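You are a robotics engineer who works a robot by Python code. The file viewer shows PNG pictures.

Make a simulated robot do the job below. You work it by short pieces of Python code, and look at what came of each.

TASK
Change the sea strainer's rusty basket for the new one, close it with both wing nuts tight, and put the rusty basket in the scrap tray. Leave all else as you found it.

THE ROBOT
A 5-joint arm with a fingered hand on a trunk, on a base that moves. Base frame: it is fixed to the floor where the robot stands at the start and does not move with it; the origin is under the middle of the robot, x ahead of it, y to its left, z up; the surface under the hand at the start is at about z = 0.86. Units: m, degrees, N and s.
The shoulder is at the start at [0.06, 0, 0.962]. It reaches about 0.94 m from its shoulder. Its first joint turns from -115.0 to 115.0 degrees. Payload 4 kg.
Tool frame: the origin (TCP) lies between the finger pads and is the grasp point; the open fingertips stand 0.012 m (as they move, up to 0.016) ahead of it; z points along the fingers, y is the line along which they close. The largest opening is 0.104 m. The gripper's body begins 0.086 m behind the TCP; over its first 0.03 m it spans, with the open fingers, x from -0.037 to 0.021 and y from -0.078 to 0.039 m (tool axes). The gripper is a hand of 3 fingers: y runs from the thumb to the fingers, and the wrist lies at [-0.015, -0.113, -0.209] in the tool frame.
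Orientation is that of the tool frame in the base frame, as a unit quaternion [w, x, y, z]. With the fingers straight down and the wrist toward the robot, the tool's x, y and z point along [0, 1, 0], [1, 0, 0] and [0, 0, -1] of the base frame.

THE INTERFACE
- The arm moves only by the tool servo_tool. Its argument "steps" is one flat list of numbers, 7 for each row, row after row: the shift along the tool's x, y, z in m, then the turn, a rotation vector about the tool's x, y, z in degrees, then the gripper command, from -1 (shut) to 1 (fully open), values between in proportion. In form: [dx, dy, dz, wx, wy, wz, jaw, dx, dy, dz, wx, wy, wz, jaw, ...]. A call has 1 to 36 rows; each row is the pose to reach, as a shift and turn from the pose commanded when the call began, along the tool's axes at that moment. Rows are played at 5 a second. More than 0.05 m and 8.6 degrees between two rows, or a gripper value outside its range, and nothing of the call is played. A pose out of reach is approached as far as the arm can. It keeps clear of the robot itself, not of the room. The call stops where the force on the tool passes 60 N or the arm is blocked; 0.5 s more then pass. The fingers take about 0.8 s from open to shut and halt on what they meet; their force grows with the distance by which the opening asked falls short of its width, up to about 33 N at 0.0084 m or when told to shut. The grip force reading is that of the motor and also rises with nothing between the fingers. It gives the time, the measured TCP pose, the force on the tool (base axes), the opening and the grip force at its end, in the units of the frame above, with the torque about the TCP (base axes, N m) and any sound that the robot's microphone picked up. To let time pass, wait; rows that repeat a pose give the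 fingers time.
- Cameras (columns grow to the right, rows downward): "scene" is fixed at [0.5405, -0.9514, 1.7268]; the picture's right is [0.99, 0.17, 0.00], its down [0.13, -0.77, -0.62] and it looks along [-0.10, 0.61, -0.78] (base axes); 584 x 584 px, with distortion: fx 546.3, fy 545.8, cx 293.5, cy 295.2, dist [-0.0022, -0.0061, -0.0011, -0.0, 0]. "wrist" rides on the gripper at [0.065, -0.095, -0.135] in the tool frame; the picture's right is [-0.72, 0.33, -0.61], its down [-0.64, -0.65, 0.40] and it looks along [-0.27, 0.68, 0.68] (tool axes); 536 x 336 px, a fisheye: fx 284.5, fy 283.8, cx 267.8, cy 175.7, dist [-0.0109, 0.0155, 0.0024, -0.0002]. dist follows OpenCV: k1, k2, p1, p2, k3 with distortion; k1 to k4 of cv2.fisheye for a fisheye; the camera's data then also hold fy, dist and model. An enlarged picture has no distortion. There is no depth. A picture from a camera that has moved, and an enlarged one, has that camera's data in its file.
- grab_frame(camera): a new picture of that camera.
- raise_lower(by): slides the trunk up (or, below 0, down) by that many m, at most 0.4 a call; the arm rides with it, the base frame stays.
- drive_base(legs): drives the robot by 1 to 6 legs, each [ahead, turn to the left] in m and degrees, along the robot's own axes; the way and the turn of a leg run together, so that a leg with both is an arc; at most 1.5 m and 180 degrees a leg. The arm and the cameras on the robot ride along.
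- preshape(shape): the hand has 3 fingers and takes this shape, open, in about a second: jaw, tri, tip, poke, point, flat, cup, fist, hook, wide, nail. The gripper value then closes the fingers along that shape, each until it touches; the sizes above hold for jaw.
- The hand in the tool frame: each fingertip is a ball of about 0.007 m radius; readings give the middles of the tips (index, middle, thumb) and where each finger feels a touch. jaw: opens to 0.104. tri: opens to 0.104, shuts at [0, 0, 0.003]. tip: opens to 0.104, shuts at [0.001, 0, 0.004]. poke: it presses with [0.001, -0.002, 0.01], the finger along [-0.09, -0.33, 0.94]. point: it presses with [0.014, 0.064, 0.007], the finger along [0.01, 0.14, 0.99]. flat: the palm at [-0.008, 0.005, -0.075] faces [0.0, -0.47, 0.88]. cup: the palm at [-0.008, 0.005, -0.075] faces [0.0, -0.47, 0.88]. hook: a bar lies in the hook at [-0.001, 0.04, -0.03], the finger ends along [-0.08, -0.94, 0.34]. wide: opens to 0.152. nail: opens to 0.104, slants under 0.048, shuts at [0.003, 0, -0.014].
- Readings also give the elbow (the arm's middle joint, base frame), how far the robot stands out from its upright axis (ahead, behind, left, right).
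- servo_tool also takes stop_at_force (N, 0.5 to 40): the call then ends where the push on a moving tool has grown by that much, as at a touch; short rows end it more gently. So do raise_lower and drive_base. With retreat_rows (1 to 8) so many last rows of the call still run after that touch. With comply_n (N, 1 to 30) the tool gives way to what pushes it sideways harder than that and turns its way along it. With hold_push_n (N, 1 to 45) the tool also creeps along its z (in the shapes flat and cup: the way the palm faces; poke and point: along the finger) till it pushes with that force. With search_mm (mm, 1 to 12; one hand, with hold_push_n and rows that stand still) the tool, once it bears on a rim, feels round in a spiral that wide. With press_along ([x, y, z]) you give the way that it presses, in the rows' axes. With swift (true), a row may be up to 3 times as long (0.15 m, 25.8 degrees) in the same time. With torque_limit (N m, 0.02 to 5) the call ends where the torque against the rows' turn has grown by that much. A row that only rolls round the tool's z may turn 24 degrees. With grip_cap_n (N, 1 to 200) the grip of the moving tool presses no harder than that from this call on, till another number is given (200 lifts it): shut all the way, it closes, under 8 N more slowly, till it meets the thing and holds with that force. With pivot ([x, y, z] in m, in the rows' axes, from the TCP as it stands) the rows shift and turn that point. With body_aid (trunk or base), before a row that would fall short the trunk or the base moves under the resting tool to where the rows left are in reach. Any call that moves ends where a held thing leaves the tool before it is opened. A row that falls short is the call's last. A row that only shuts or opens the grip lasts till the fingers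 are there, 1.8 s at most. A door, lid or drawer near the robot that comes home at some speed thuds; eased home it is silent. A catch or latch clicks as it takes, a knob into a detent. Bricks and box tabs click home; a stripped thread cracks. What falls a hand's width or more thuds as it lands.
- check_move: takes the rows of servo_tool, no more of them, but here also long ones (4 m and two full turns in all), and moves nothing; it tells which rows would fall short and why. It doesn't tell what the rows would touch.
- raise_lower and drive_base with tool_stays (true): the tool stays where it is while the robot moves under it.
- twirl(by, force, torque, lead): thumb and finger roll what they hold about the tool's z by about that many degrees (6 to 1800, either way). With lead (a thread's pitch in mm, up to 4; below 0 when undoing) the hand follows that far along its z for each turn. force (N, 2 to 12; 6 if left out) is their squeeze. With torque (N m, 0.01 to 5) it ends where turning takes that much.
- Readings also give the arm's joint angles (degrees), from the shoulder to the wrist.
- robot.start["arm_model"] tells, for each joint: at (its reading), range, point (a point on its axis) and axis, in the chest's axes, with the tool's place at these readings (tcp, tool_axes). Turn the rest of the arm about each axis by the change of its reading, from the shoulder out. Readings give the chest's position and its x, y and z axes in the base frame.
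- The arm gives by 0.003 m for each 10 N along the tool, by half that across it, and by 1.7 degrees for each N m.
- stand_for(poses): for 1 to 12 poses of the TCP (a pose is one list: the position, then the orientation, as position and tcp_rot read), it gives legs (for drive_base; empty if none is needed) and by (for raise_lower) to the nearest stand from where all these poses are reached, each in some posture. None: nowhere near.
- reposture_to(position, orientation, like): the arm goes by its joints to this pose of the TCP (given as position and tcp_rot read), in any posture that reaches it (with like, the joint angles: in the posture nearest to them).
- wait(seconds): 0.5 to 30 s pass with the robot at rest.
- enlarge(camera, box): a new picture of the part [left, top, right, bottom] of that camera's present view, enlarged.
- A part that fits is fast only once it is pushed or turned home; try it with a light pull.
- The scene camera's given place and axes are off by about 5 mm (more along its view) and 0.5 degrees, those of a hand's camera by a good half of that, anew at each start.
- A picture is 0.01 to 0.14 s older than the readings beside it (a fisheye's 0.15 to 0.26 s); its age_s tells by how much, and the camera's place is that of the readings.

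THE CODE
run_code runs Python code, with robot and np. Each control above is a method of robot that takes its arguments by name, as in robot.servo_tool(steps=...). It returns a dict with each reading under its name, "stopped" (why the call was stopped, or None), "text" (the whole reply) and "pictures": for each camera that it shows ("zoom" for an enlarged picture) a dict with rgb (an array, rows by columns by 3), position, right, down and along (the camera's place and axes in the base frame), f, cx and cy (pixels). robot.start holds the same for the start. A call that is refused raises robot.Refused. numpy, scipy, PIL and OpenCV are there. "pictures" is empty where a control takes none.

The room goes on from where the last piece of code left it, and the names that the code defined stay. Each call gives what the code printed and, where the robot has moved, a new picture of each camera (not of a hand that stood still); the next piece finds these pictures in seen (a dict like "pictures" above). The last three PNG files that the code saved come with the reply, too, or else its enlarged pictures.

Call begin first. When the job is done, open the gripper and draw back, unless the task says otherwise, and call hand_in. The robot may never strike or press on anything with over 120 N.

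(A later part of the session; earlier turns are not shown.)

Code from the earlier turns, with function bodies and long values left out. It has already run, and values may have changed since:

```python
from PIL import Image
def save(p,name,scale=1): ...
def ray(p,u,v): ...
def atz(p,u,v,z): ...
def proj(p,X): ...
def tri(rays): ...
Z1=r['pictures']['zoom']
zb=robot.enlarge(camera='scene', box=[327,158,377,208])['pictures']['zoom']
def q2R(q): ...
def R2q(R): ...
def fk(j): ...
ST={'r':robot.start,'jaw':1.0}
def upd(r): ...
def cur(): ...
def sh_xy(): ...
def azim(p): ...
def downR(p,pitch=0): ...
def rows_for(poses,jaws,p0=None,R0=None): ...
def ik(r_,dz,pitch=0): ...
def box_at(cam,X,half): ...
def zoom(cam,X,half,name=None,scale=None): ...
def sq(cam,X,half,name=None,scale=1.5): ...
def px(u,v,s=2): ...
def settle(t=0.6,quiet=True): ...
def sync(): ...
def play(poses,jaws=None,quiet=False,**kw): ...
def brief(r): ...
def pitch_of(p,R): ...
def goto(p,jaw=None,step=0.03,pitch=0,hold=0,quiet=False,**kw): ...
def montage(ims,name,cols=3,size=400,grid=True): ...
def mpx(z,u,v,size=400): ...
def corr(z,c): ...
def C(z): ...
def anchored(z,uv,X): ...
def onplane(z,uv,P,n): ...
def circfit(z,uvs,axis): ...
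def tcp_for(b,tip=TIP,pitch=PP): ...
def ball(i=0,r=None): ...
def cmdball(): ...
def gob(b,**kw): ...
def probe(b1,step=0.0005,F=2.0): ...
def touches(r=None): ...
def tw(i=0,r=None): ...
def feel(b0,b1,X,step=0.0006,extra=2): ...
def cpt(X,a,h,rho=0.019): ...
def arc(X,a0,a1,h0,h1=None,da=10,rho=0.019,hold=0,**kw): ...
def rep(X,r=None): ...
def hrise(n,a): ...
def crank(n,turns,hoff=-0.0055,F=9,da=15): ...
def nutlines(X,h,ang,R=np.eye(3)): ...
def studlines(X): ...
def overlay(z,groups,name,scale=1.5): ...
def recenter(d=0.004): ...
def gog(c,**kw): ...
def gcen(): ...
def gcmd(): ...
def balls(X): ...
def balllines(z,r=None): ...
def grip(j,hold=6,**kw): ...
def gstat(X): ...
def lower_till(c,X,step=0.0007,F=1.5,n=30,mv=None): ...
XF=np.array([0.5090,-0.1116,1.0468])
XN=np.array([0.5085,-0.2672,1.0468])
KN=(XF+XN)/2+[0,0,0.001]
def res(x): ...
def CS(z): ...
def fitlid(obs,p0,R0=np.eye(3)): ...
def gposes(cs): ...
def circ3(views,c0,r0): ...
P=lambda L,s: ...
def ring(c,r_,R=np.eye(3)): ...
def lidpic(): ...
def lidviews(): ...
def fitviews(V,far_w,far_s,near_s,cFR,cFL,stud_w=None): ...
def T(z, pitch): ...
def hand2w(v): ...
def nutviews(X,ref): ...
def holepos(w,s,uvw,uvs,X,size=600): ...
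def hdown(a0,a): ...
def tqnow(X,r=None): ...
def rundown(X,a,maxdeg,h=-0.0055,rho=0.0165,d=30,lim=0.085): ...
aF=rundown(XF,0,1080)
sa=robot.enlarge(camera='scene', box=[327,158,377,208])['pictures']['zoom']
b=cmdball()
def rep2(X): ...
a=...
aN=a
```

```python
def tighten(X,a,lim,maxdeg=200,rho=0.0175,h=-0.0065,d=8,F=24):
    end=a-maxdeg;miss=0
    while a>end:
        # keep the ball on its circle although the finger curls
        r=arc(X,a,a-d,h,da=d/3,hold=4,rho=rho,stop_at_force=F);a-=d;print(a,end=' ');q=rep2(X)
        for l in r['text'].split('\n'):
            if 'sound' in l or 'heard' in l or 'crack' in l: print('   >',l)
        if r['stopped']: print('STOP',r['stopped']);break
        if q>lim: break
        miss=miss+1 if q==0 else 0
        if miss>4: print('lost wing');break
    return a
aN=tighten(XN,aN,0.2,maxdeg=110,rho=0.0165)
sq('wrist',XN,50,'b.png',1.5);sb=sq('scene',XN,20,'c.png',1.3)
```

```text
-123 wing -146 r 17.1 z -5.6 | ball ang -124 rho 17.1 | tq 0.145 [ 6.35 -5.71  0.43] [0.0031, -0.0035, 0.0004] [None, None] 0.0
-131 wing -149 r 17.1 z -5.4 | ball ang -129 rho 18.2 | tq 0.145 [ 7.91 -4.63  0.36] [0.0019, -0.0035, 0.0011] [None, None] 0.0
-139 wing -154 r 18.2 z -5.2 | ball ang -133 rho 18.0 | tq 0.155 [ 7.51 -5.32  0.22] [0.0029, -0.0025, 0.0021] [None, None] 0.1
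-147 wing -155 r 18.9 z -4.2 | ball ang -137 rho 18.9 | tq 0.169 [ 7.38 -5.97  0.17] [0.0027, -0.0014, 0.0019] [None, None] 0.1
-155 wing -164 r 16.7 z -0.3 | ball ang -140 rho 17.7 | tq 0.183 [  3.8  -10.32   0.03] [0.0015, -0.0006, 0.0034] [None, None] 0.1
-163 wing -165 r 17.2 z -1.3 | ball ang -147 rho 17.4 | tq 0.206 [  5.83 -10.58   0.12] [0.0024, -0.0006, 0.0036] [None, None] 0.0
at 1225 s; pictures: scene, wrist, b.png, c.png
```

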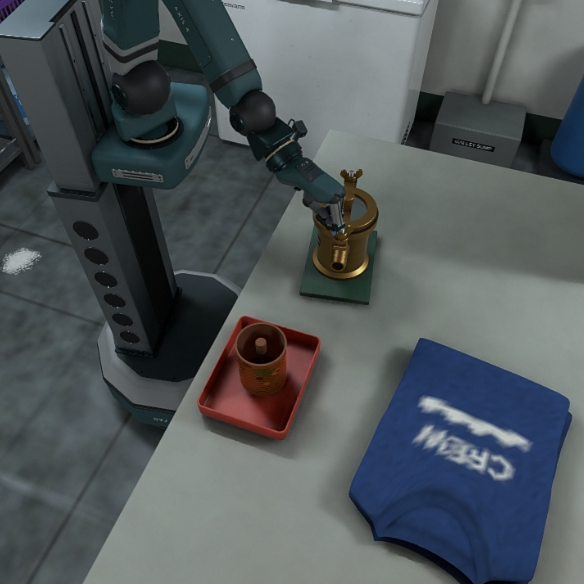

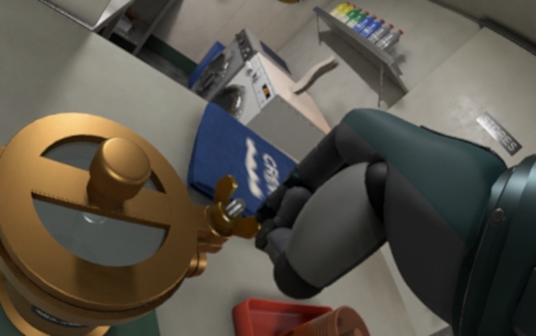

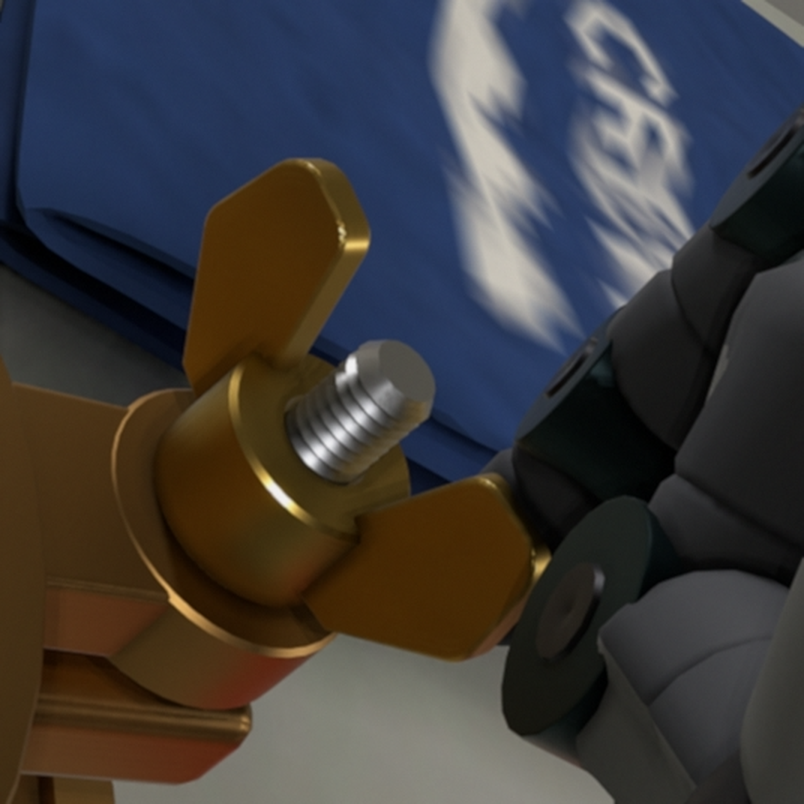

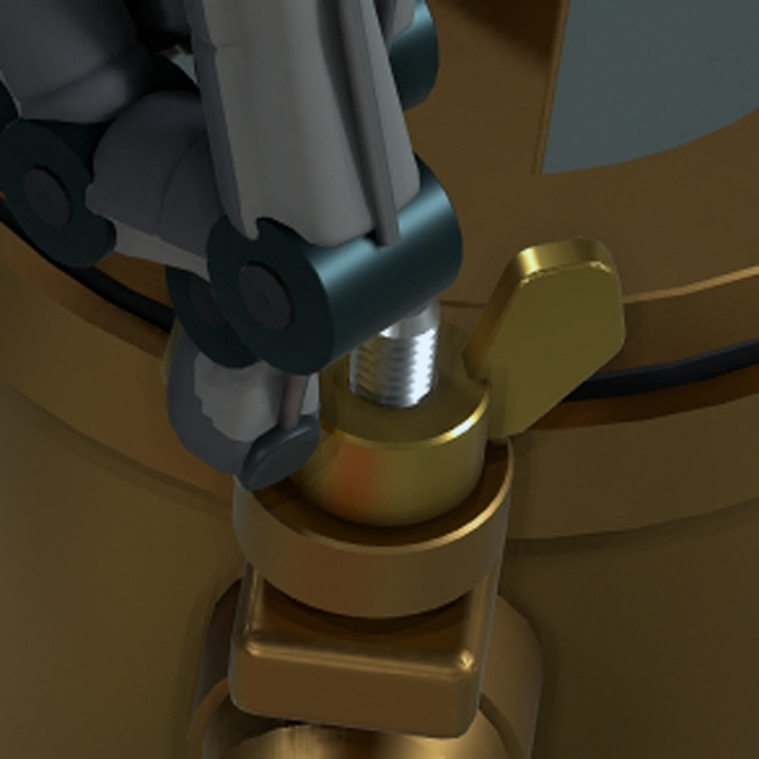

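```python
arc(XN,aN,aN+60,-0.0065,da=6,rho=0.0175,hold=2);rep2(XN);gob(cpt(XN,aN+60,0.045),quiet=True,step=0.01)
gob(cpt(XF,245,0.045),quiet=True);gob(cpt(XF,245,0.03),quiet=True);print(recenter())
sq('scene',XN,20,'a.png',1.3)
aF=245
gob(cpt(XF,aF,-0.0065,0.018),step=0.005,quiet=True,stop_at_force=4);rep2(XF)
aF=tighten(XF,aF,0.2,maxdeg=200,rho=0.0165)
sq('wrist',XF,50,'b.png',1.5);sb=sq('scene',XF,20,'c.png',1.3)
```

```text
no touch; ball ang -110 rho 16.3 h -7.7 [ 0.29 -0.78 -0.03] [0.0028, -0.0041, 0.002]
(array([ 0.1,  1. , -0.3]), array([0.3, 0.6, 0.4]))
no touch; ball ang -116 rho 19.5 h -5.8 [0.3 0.7 0.2] [0.0021, -0.0009, 0.0032]
237 no touch; ball ang -119 rho 17.4 h -6.3 [ 0.22 -0.26 -0.13] [0.0021, -0.0009, 0.0032]
229 no touch; ball ang -127 rho 17.5 h -6.9 [-0.18  0.28  0.27] [0.0021, -0.0009, 0.0032]
221 no touch; ball ang -131 rho 17.1 h -6.6 [-0.01  0.2   0.03] [0.0021, -0.0009, 0.0032]
213 no touch; ball ang -143 rho 16.8 h -5.8 [ 0.2  -0.04 -0.15] [0.0018, -0.0001, 0.0033]
205 wing -172 r 12.6 z -1.0 | ball ang -147 rho 14.9 | tq 0.024 [-0.61 -2.16 -0.35] [0.0016, 0.001, 0.0032] [None, None] 0.1
197 wing -171 r 12.6 z 0.6 | ball ang -146 rho 13.1 | tq 0.107 [ 1.67 -8.37  0.37] [0.0023, 0.0019, 0.0035] [None, None] 0.0
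189 wing -177 r 13.0 z 1.9 | ball ang -152 rho 14.0 | tq 0.180 [  2.89 -13.51   0.87] [0.0023, 0.0008, 0.003] [None, None] 0.2
181 wing -183 r 11.3 z -0.0 | ball ang -152 rho 11.6 | tq 0.215 [ -0.14 -19.16   1.85] [0.0026, 0.002, 0.0039] [None, None] 0.1
at 1254 s; pictures: scene, wrist, a.png, b.png, c.png
```

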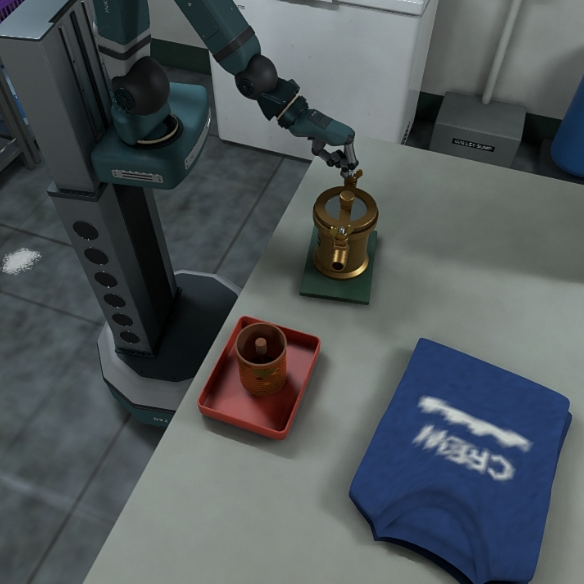

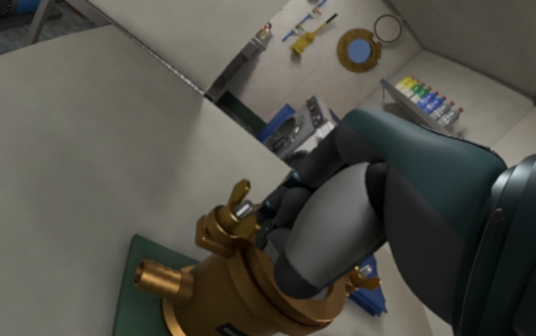

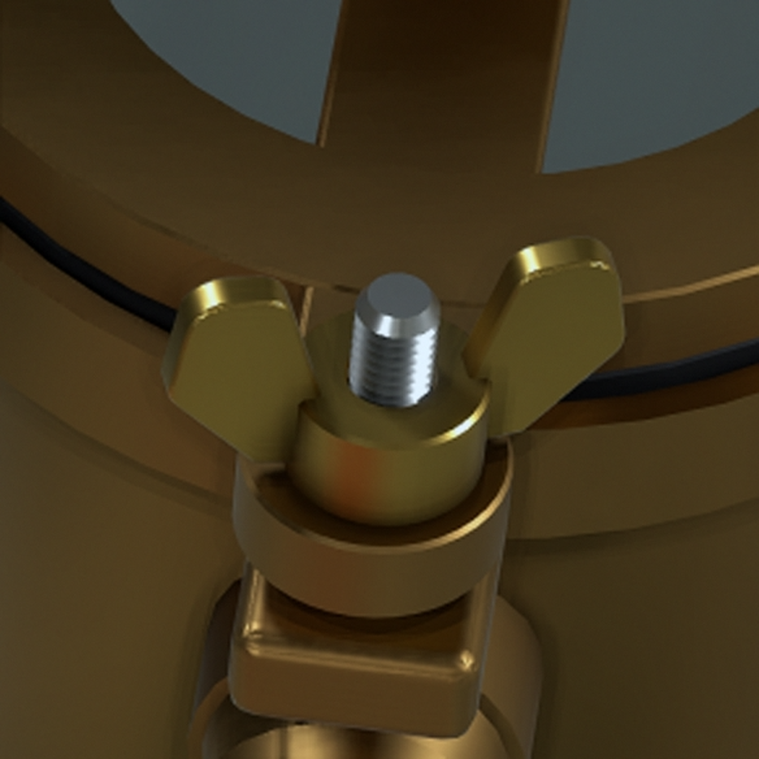

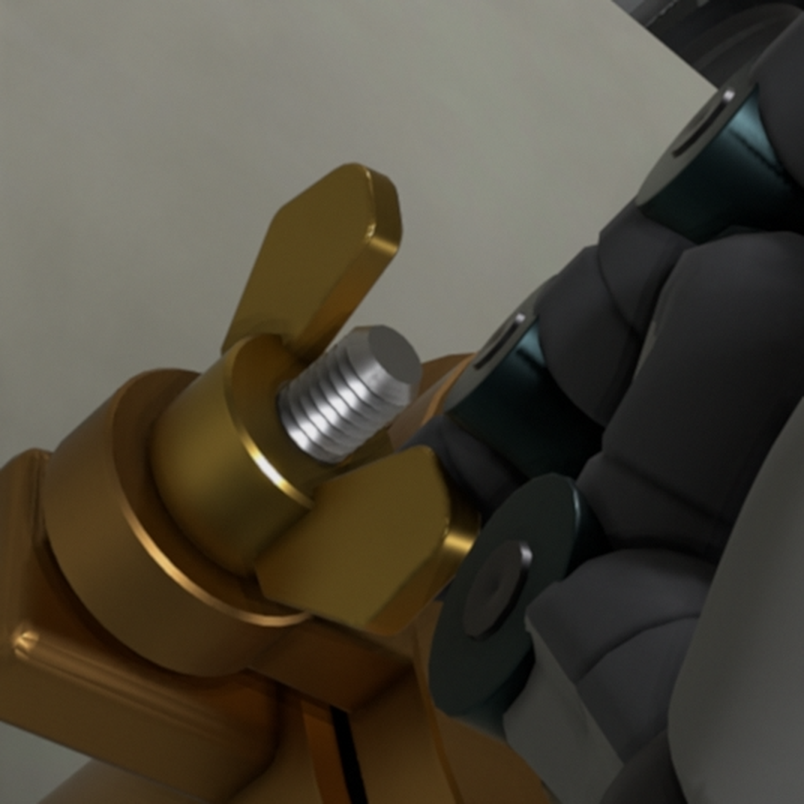

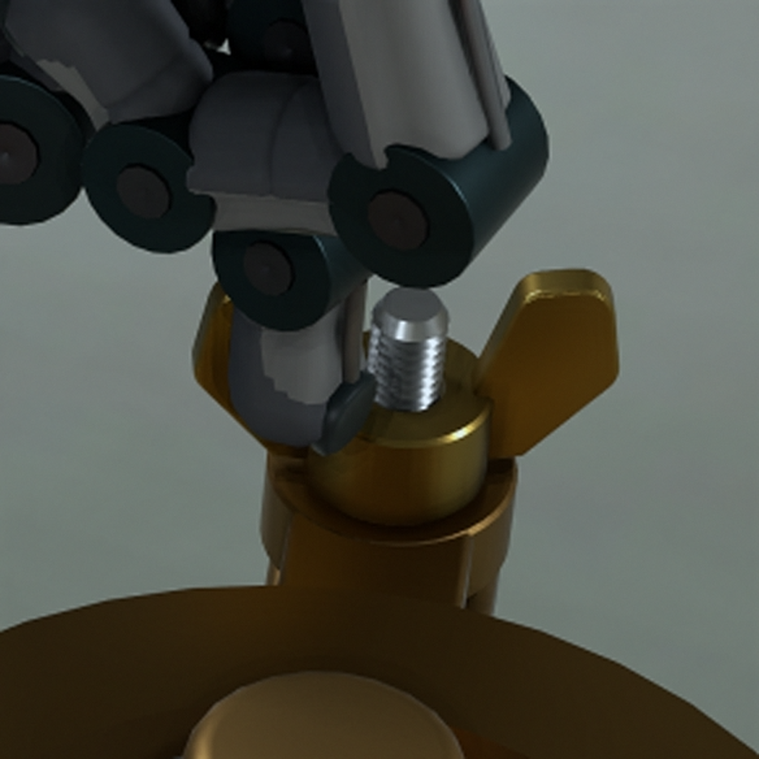

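```python
arc(XF,aF,aF+50,-0.0065,da=6,rho=0.0175,hold=2);rep2(XF)
def pushwing(X,th,lim,rr=0.0175,h=-0.007,n=26,name=None):
    u=np.array([np.cos(np.radians(th)),np.sin(np.radians(th)),0]);t=np.array([u[1],-u[0],0])
    b0=X+u*rr-t*0.013+[0,0,h];gob(b0,step=0.003,quiet=True,hold=2,stop_at_force=6);rep2(X)
    ims=[sq('scene',X,20)];b=b0.copy()
    for k in range(n):
        b=b+t*0.0008;r=gob(b,hold=4,quiet=True,stop_at_force=25);q=rep2(X)
        for l in r['text'].split('\n'):
            if l.split(':')[0] not in set(robot.start.keys())|{'touch','mean force',"joints allow a turn about the tool's z of"}: print('   >',l)
        tt=tw()
        if r['stopped'] or q>lim or np.linalg.norm(r['ft_force'])>26: break
        if tt is not None and q>0.05:
            e=np.hypot(*(tt-X)[:2])-rr;b=b-u*np.clip(0.3*e,-0.0006,0.0006)
    settle(1);rep2(X);ims.append(sq('scene',X,20))
    gob(b0,step=0.002,quiet=True,hold=2);settle();ims.append(sq('scene',X,20))
    if name: montage(ims,name,cols=3,size=500)
    return b0
b0=pushwing(XF,188,0.3,name='a.png')
```

```text
no touch; ball ang -126 rho 19.5 h -6.1 [ 0.1  -0.05 -0.01] [0.0024, 0.0002, 0.0027]
no touch; ball ang -133 rho 22.3 h -6.8 [-0.08 -0.06 -0.5 ] [0.0024, 0.0002, 0.0027]
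no touch; ball ang -133 rho 22.4 h -6.7 [ 0.06  0.27 -0.08] [0.0024, 0.0002, 0.0027]
no touch; ball ang -135 rho 22.7 h -5.6 [-0.16  0.24 -0.06] [0.0024, 0.0002, 0.0027]
no touch; ball ang -139 rho 22.0 h -4.8 [0.2  0.1  0.06] [0.0024, 0.0002, 0.0027]
no touch; ball ang -139 rho 21.3 h -5.1 [ 0.02  0.14 -0.08] [0.0024, 0.0002, 0.0027]
no touch; ball ang -140 rho 21.2 h -5.2 [0.31 0.   0.19] [0.0024, 0.0002, 0.0027]
no touch; ball ang -141 rho 19.0 h -6.1 [ 0.02 -0.14 -0.21] [0.0024, 0.0002, 0.0027]
no touch; ball ang -142 rho 18.9 h -6.1 [0.09 0.1  0.13] [0.0024, 0.0002, 0.0027]
no touch; ball ang -142 rho 18.6 h -5.2 [-0.11  0.19 -0.08] [0.0024, 0.0002, 0.0027]
no touch; ball ang -148 rho 18.1 h -5.6 [-0.23 -0.53  0.14] [0.0024, 0.0002, 0.0027]
no touch; ball ang -148 rho 18.1 h -5.6 [ 0.05 -0.33  0.39] [0.0024, 0.0002, 0.0027]
wing -180 r 16.2 z 1.8 | ball ang -151 rho 18.3 | tq 0.031 [-0.21 -1.97 -0.08] [0.0022, 0.001, 0.0026] [None, None] 0.1
wing -175 r 16.1 z 1.9 | ball ang -152 rho 18.2 | tq 0.059 [-0.32 -3.84 -0.17] [0.0022, 0.001, 0.0026] [None, None] 0.0
wing -175 r 17.4 z 1.7 | ball ang -152 rho 18.0 | tq 0.078 [ 0.52 -4.49  0.46] [0.0022, 0.001, 0.0026] [None, None] 0.0
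wing -178 r 15.7 z -1.2 | ball ang -155 rho 17.8 | tq 0.114 [ 0.63 -7.25 -0.16] [0.0022, 0.001, 0.0026] [None, None] 0.1
wing -181 r 16.0 z -1.1 | ball ang -156 rho 17.4 | tq 0.175 [  2.89 -10.7   -0.41] [0.0019, -0.0002, 0.0028] [None, None] 0.1
wing -181 r 16.9 z -0.4 | ball ang -158 rho 19.2 | tq 0.224 [  4.56 -12.85  -0.64] [0.0018, -0.0013, 0.003] [None, None] 0.1
wing -180 r 16.9 z -1.0 | ball ang -159 rho 19.3 | tq 0.200 [  4.93 -11.27  -1.01] [0.0018, -0.0013, 0.003] [None, None] 0.0
wing -181 r 16.7 z -0.9 | ball ang -159 rho 19.3 | tq 0.257 [  4.33 -15.01  -0.09] [0.0018, -0.0013, 0.003] [None, None] 0.2
wing -182 r 17.6 z -1.0 | ball ang -161 rho 19.0 | tq 0.290 [  3.19 -16.3   -0.54] [0.0018, -0.0013, 0.003] [None, None] 0.0
wing 170 r 14.8 z -0.6 | ball ang -166 rho 16.6 | tq 0.250 [  3.79 -16.99  -0.34] [0.0021, -0.0003, 0.003] [None, None] 0.0
wing 171 r 16.5 z 0.0 | ball ang -163 rho 18.5 | tq 0.296 [  3.26 -18.04  -0.05] [0.0021, -0.0003, 0.003] [None, None] 0.0
wing -186 r 17.2 z 0.4 | ball ang -164 rho 18.8 | tq 0.317 [  4.15 -18.42  -0.24] [0.0021, -0.0003, 0.003] [None, None] 0.0
wing -186 r 17.0 z -0.2 | ball ang -164 rho 18.8 | tq 0.298 [  4.36 -17.5   -0.56] [0.0021, -0.0003, 0.003] [None, None] 0.0
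at 1290 s; pictures: scene, wrist, a.png
```

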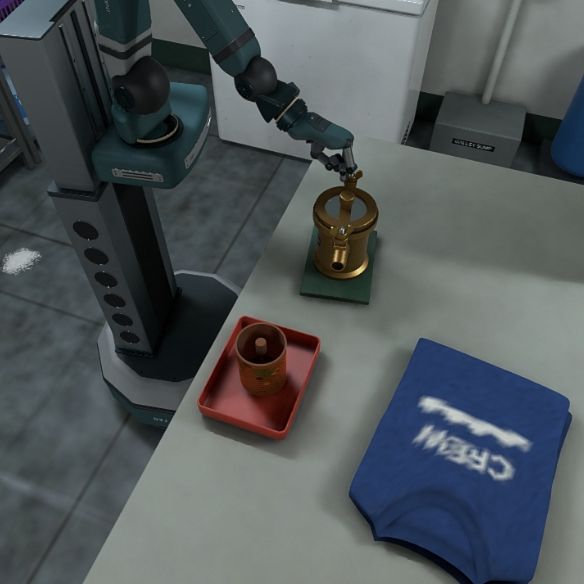

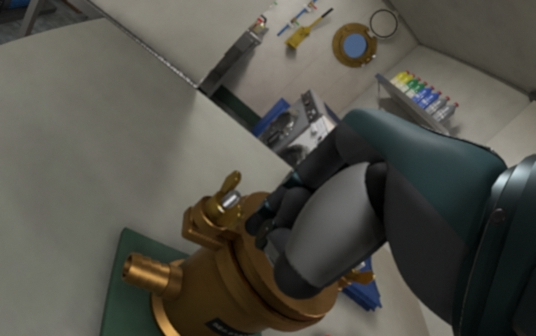

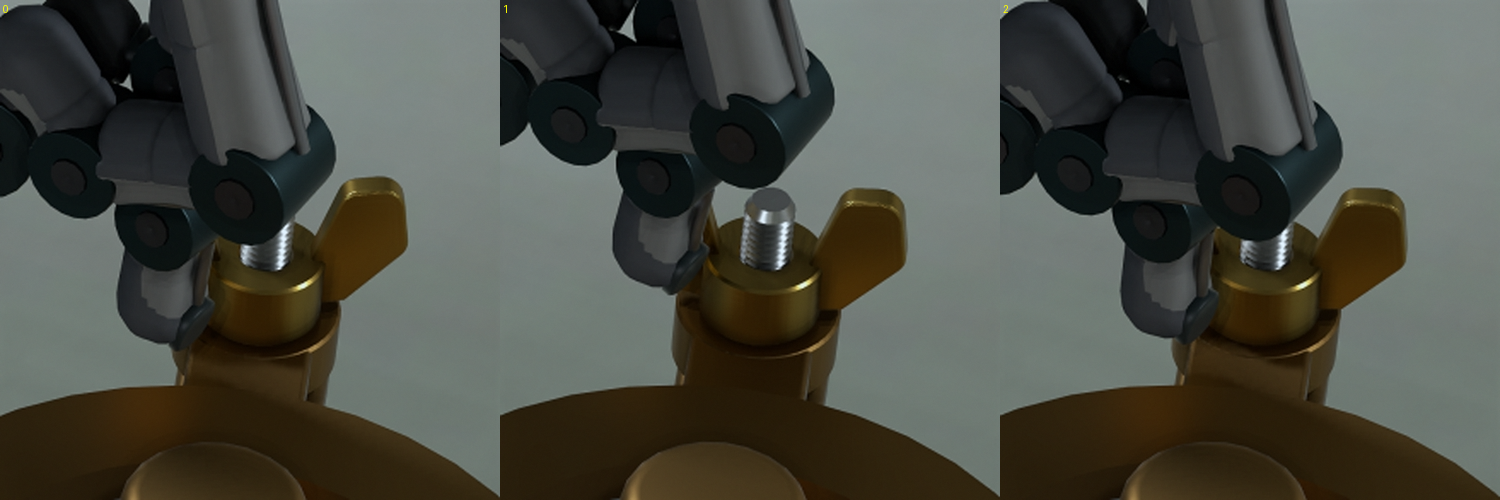

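```python
gob(b0+[0,0,0.05],quiet=True,step=0.01)
gob(cpt(XN,235,0.045,0.022),quiet=True);gob(cpt(XN,235,0.03,0.022),quiet=True);print(recenter())
gob(cpt(XN,235,-0.007,0.022),step=0.005,quiet=True,stop_at_force=4);rep2(XN)
b0=pushwing(XN,192,0.3,name='a.png',n=28)
```

```text
(array([ 0.6, -1.5,  0.2]), array([0.6, 0.4, 0.8]))
no touch; ball ang -125 rho 22.9 h -7.4 [ 0.1  0.2 -0.2] [0.0026, -0.0001, 0.0036]
no touch; ball ang -132 rho 22.7 h -7.1 [0.14 0.14 0.18] [0.0026, -0.0001, 0.0036]
no touch; ball ang -134 rho 21.8 h -7.2 [ 0.09 -0.03  0.  ] [0.0026, -0.0001, 0.0036]
no touch; ball ang -134 rho 21.8 h -7.2 [ 0.    0.18 -0.25] [0.0026, -0.0001, 0.0036]
no touch; ball ang -140 rho 21.2 h -8.7 [ 0.05 -0.01 -0.13] [0.0026, -0.0001, 0.0036]
no touch; ball ang -139 rho 21.5 h -7.4 [-0.12 -0.47 -0.19] [0.0026, -0.0001, 0.0036]
wing -166 r 19.3 z 1.4 | ball ang -139 rho 21.5 | tq 0.014 [ 0.05 -0.73  0.14] [0.0019, 0.0005, 0.0029] [None, None] 0.2
wing -168 r 18.7 z 2.8 | ball ang -141 rho 20.4 | tq 0.007 [ 0.04 -0.38 -0.19] [0.0019, 0.0005, 0.0029] [None, None] 0.0
wing -164 r 18.4 z 1.1 | ball ang -136 rho 19.0 | tq 0.033 [-0.17 -1.98 -0.08] [0.0022, 0.002, 0.0044] [None, None] 0.1
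wing -164 r 18.1 z -0.8 | ball ang -140 rho 18.9 | tq 0.013 [ 0.35 -0.63 -0.04] [0.0027, 0.0011, 0.0025] [None, None] 0.0
wing -162 r 17.2 z 1.7 | ball ang -142 rho 18.7 | tq 0.035 [ 0.61 -1.96  0.31] [0.0027, 0.0011, 0.0025] [None, None] 0.1
wing -165 r 18.6 z -3.2 | ball ang -145 rho 18.6 | tq 0.059 [ 0.73 -3.11 -0.77] [0.0027, 0.0011, 0.0025] [None, None] 0.1
wing -169 r 18.7 z -6.2 | ball ang -147 rho 20.2 | tq 0.113 [ 2.31 -5.64 -0.8 ] [0.0015, -0.0008, 0.0022] [None, None] 0.0
wing -170 r 18.9 z -5.8 | ball ang -148 rho 19.8 | tq 0.162 [ 2.23 -8.24 -1.35] [0.0015, -0.0008, 0.0022] [None, None] 0.0
wing -168 r 19.1 z -6.0 | ball ang -147 rho 19.2 | tq 0.195 [  1.04 -10.41  -0.31] [0.0017, 0.0001, 0.0021] [None, None] 0.0
wing -168 r 18.3 z -6.3 | ball ang -148 rho 19.0 | tq 0.210 [  0.28 -11.96  -0.18] [0.0017, 0.0001, 0.0021] [None, None] 0.1
wing -183 r 16.1 z -5.4 | ball ang -162 rho 16.1 | tq 0.214 [ -0.4  -13.35  -0.16] [0.0052, -0.0026, 0.0019] [None, None] 0.0
wing -183 r 17.3 z -5.0 | ball ang -162 rho 17.8 | tq 0.180 [  2.28 -10.29  -0.05] [0.0029, -0.0021, 0.0015] [None, None] 0.2
wing -182 r 17.5 z -3.9 | ball ang -162 rho 17.9 | tq 0.199 [  1.48 -11.32  -0.33] [0.0025, -0.0016, 0.0016] [None, None] 0.1
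wing -185 r 15.7 z -3.8 | ball ang -163 rho 17.0 | tq 0.202 [  0.37 -12.89  -0.3 ] [0.0025, -0.0016, 0.0016] [None, None] 0.1
wing -185 r 16.8 z -1.5 | ball ang -161 rho 18.5 | tq 0.247 [  0.78 -14.73   0.1 ] [0.0012, -0.0011, 0.003] [None, None] 0.0
wing -187 r 16.7 z -2.5 | ball ang -162 rho 18.3 | tq 0.209 [  2.2  -12.47   0.51] [0.0013, -0.0005, 0.0029] [None, None] 0.0
wing -184 r 15.5 z -2.2 | ball ang -163 rho 18.4 | tq 0.228 [  2.62 -14.58   0.08] [0.0013, -0.0005, 0.0029] [None, None] 0.0
wing -185 r 17.1 z -2.5 | ball ang -165 rho 19.6 | tq 0.274 [  2.   -15.94  -0.3 ] [0.0013, -0.0005, 0.0029] [None, None] 0.1
wing -185 r 17.9 z 0.3 | ball ang -167 rho 18.5 | tq 0.286 [  1.79 -16.     0.08] [0.0015, 0.001, 0.0032] [None, None] 0.0
wing -184 r 16.9 z -0.5 | ball ang -162 rho 18.1 | tq 0.289 [ 1.900e+00 -1.698e+01  1.000e-02] [0.0015, 0.001, 0.0032] [None, None] 0.0
wing 164 r 17.1 z -0.3 | ball ang -173 rho 17.7 | tq 0.312 [  0.08 -18.49   0.1 ] [0.0015, 0.001, 0.0032] [None, None] 0.0
wing 165 r 17.3 z -0.5 | ball ang -173 rho 17.7 | tq 0.311 [ -0.36 -18.16  -0.08] [0.0015, 0.001, 0.0032] [None, None] 0.1
at 1338 s; pictures: scene, wrist, a.png
```

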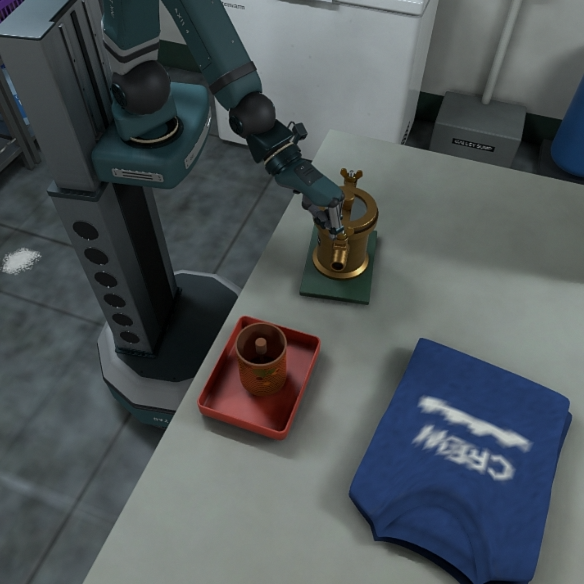

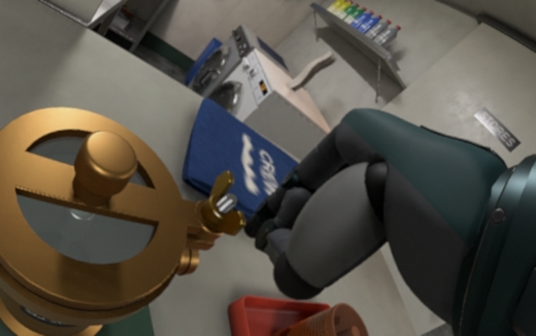

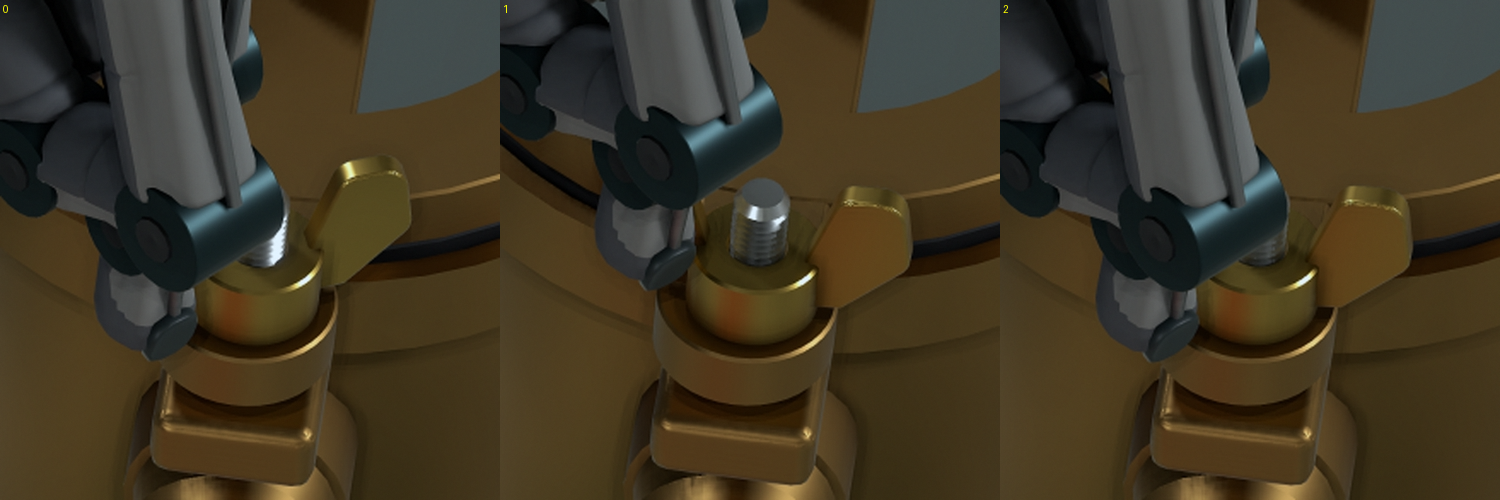

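```python
gob(b0+[0,0,0.05],quiet=True,step=0.01)
gob(cpt(XF,220,0.045,0.022),quiet=True);gob(cpt(XF,220,0.03,0.022),quiet=True);print(recenter())
gob(cpt(XF,220,-0.007,0.022),step=0.005,quiet=True,stop_at_force=4)
b0=pushwing(XF,180,0.29,name='c.png',n=26)
gob(b0+[0,0,0.06],quiet=True,step=0.01)
goto([0.52,-0.24,1.15],quiet=True)
upd(robot.preshape(shape='jaw'));play([ST['cmd']]*4,1.0,quiet=True)
goto([0.50,-0.25,1.11],quiet=True);settle()
sq('wrist',KN-[0,0,0.02],120,'b.png',2)
goto([0.56,0.05,1.22],quiet=True);settle(5,False)
Zc=robot.enlarge(camera='scene', box=[280,155,420,310])['pictures']['zoom']
M=Image.new('RGB',(1168,584));M.paste(Image.fromarray(Z1['rgb']),(0,0));M.paste(Image.fromarray(Zc['rgb']),(584,0));M.save('a.png')
```

```text
(array([-0.4, -0.2,  0.3]), array([0.6, 0.5, 0.5]))
no touch; ball ang -136 rho 22.1 h -7.9 [0.02 0.26 0.13] [0.0011, 0.0005, 0.0034]
no touch; ball ang -137 rho 22.1 h -6.9 [0.2  0.26 0.04] [0.0011, 0.0005, 0.0034]
no touch; ball ang -138 rho 22.2 h -7.0 [-0.23  0.15  0.13] [0.0011, 0.0005, 0.0034]
no touch; ball ang -143 rho 21.3 h -6.8 [0.22 0.09 0.  ] [0.0011, 0.0005, 0.0034]
no touch; ball ang -146 rho 20.4 h -7.0 [-0.1   0.08  0.11] [0.0011, 0.0005, 0.0034]
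no touch; ball ang -149 rho 19.9 h -7.5 [ 0.04 -0.47  0.1 ] [0.0011, 0.0005, 0.0034]
no touch; ball ang -148 rho 19.0 h -7.0 [-0.21  0.07 -0.4 ] [0.0011, 0.0005, 0.0034]
no touch; ball ang -149 rho 18.9 h -7.1 [-0.01 -0.14 -0.15] [0.0011, 0.0005, 0.0034]
no touch; ball ang -153 rho 19.0 h -8.0 [ 0.04 -0.12  0.02] [0.0011, 0.0005, 0.0034]
wing 168 r 14.6 z 1.3 | ball ang -160 rho 16.2 | tq 0.008 [-0.12 -0.57  0.05] [0.0028, 0.0008, 0.003] [None, None] 0.0
wing 172 r 15.6 z 0.7 | ball ang -162 rho 17.0 | tq 0.023 [-0.21 -1.45 -0.08] [0.0028, 0.0008, 0.003] [None, None] 0.0
wing 170 r 14.5 z -2.0 | ball ang -162 rho 16.4 | tq 0.054 [-0.64 -3.7  -0.09] [0.002, -0.0001, 0.0024] [None, None] 0.1
wing 172 r 15.9 z -1.7 | ball ang -164 rho 17.5 | tq 0.133 [ 2.49 -8.38 -0.61] [0.0029, -0.0016, 0.0019] [None, None] 0.0
wing 167 r 16.1 z -1.2 | ball ang -175 rho 18.4 | tq 0.204 [  3.62 -13.08  -0.06] [0.0033, -0.0036, 0.0013] [None, None] 0.1
wing 166 r 16.8 z -1.8 | ball ang -171 rho 17.2 | tq 0.215 [  4.7  -13.5    0.02] [0.0026, -0.0017, 0.0021] [None, None] 0.1
wing 172 r 15.4 z -0.6 | ball ang -168 rho 18.3 | tq 0.240 [  3.61 -15.64  -0.16] [0.0024, -0.0013, 0.0022] [None, None] 0.1
wing 168 r 17.7 z -0.3 | ball ang -170 rho 18.4 | tq 0.324 [ 3.060e+00 -1.862e+01  1.000e-02] [0.0024, -0.0013, 0.0022] [None, None] 0.0
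wing 167 r 16.6 z -0.8 | ball ang -169 rho 18.8 | tq 0.313 [  3.05 -19.29  -0.41] [0.002, -0.002, 0.0023] [None, None] 0.0
t 1388.0 pos [0.5601, 0.0501, 1.2173] F [-1.0, -0.1, 0.1] T [0.03, 0.0, 0.02] w 0.1038 gf 0.0 stop None
   > mean force: [0.05, -0.02, 0.05]
at 1388 s; pictures: scene, wrist, c.png, b.png, a.png
```

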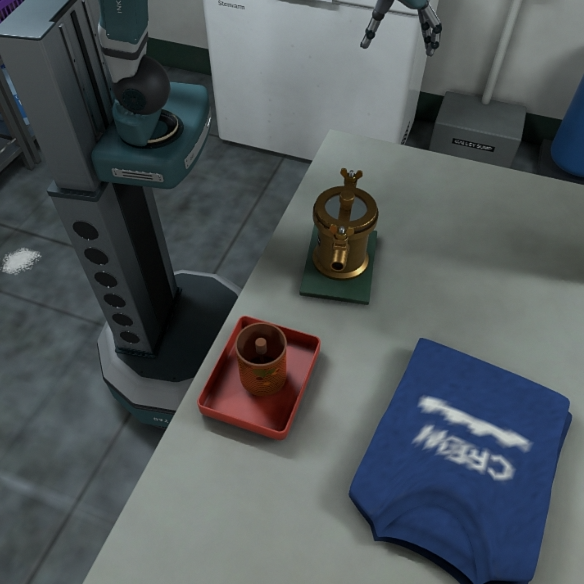

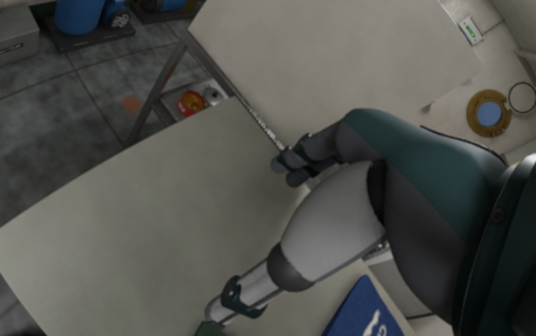

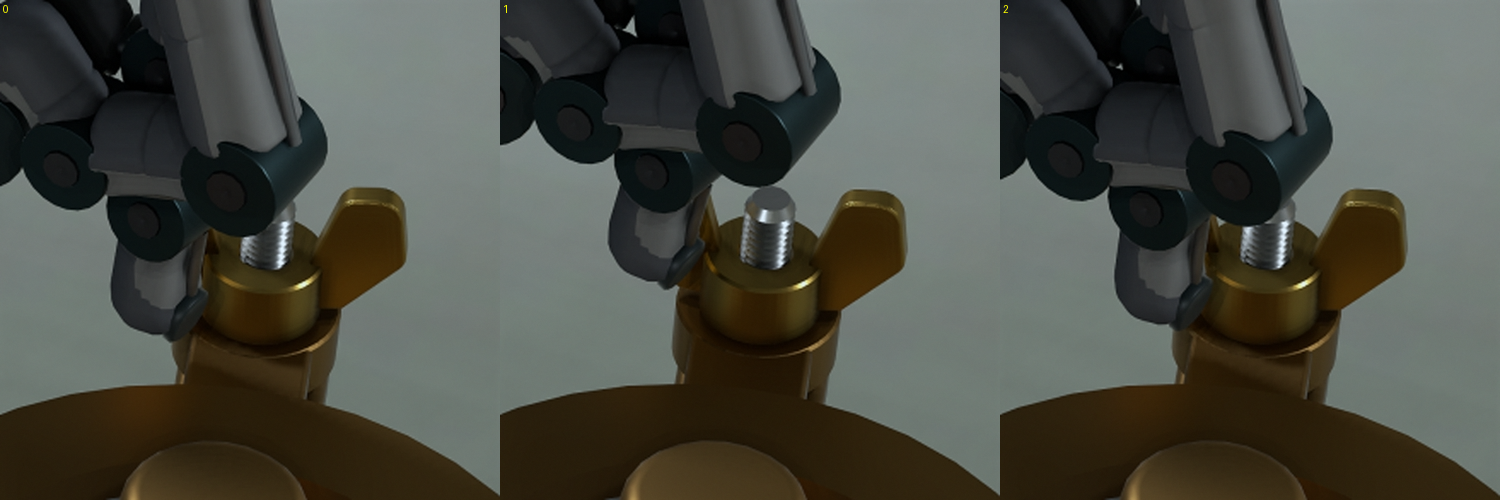

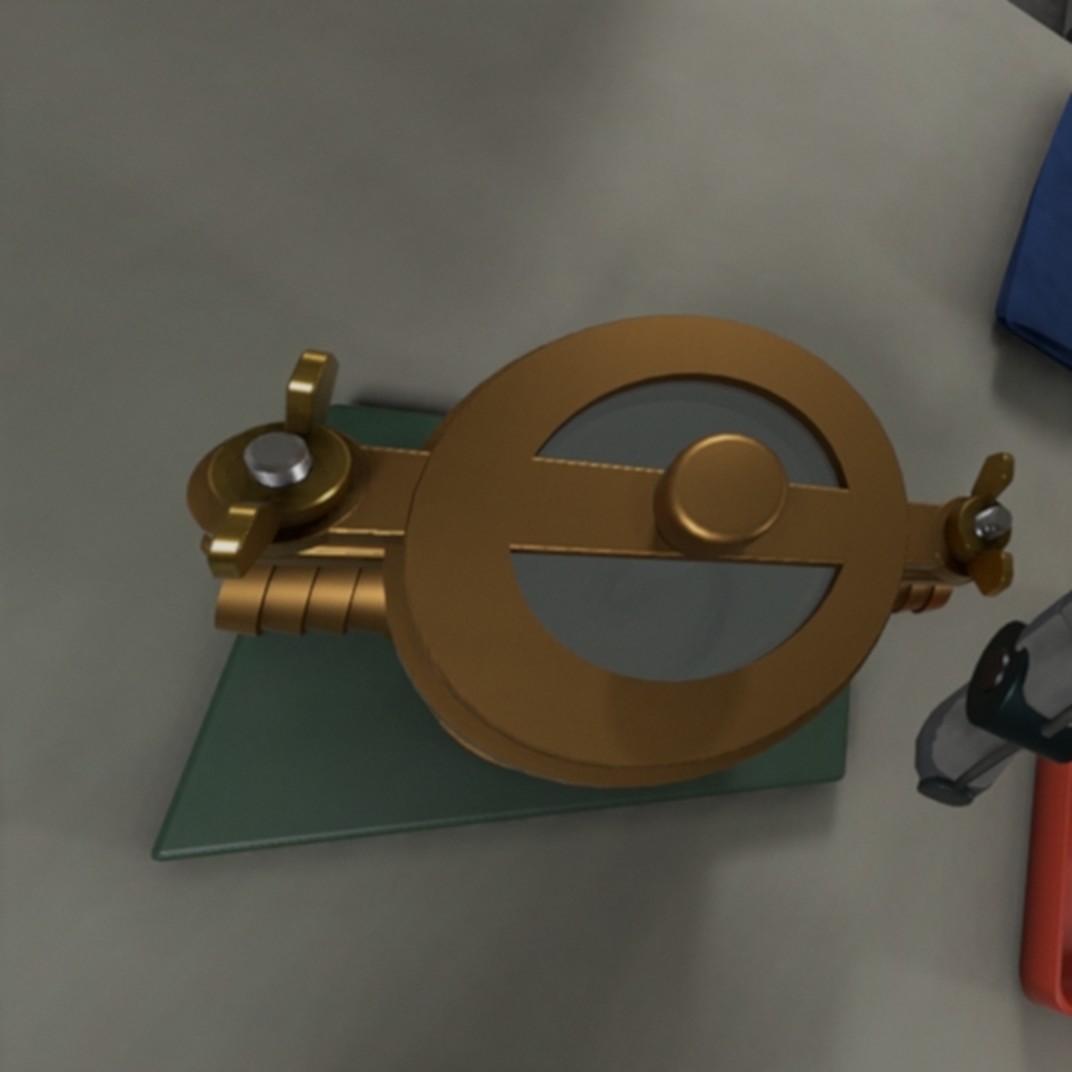

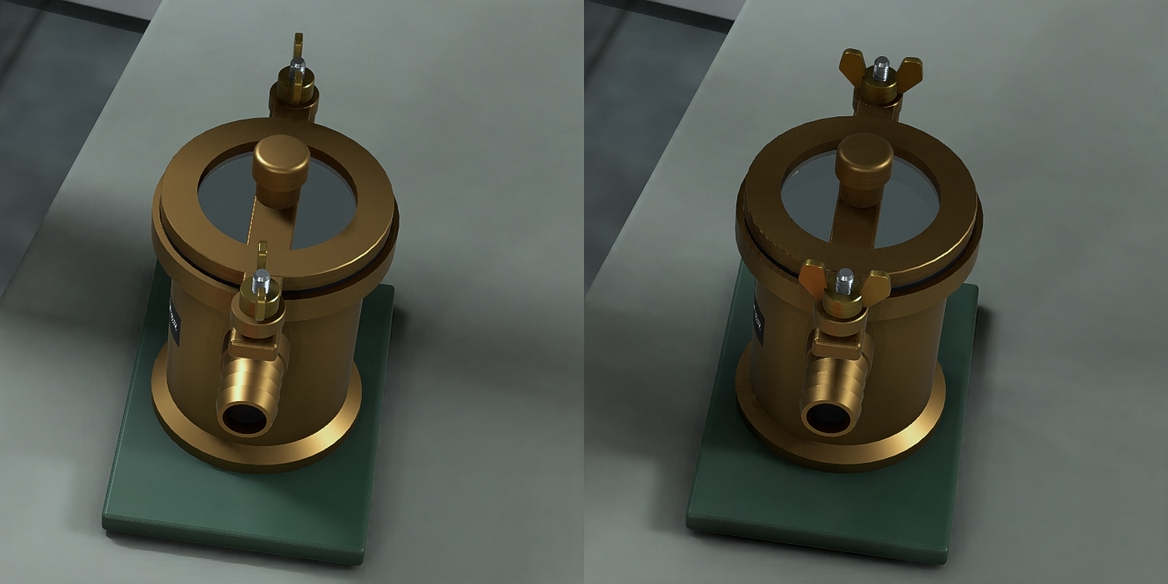

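Request:
hand_in()

```text
Handed in.
```

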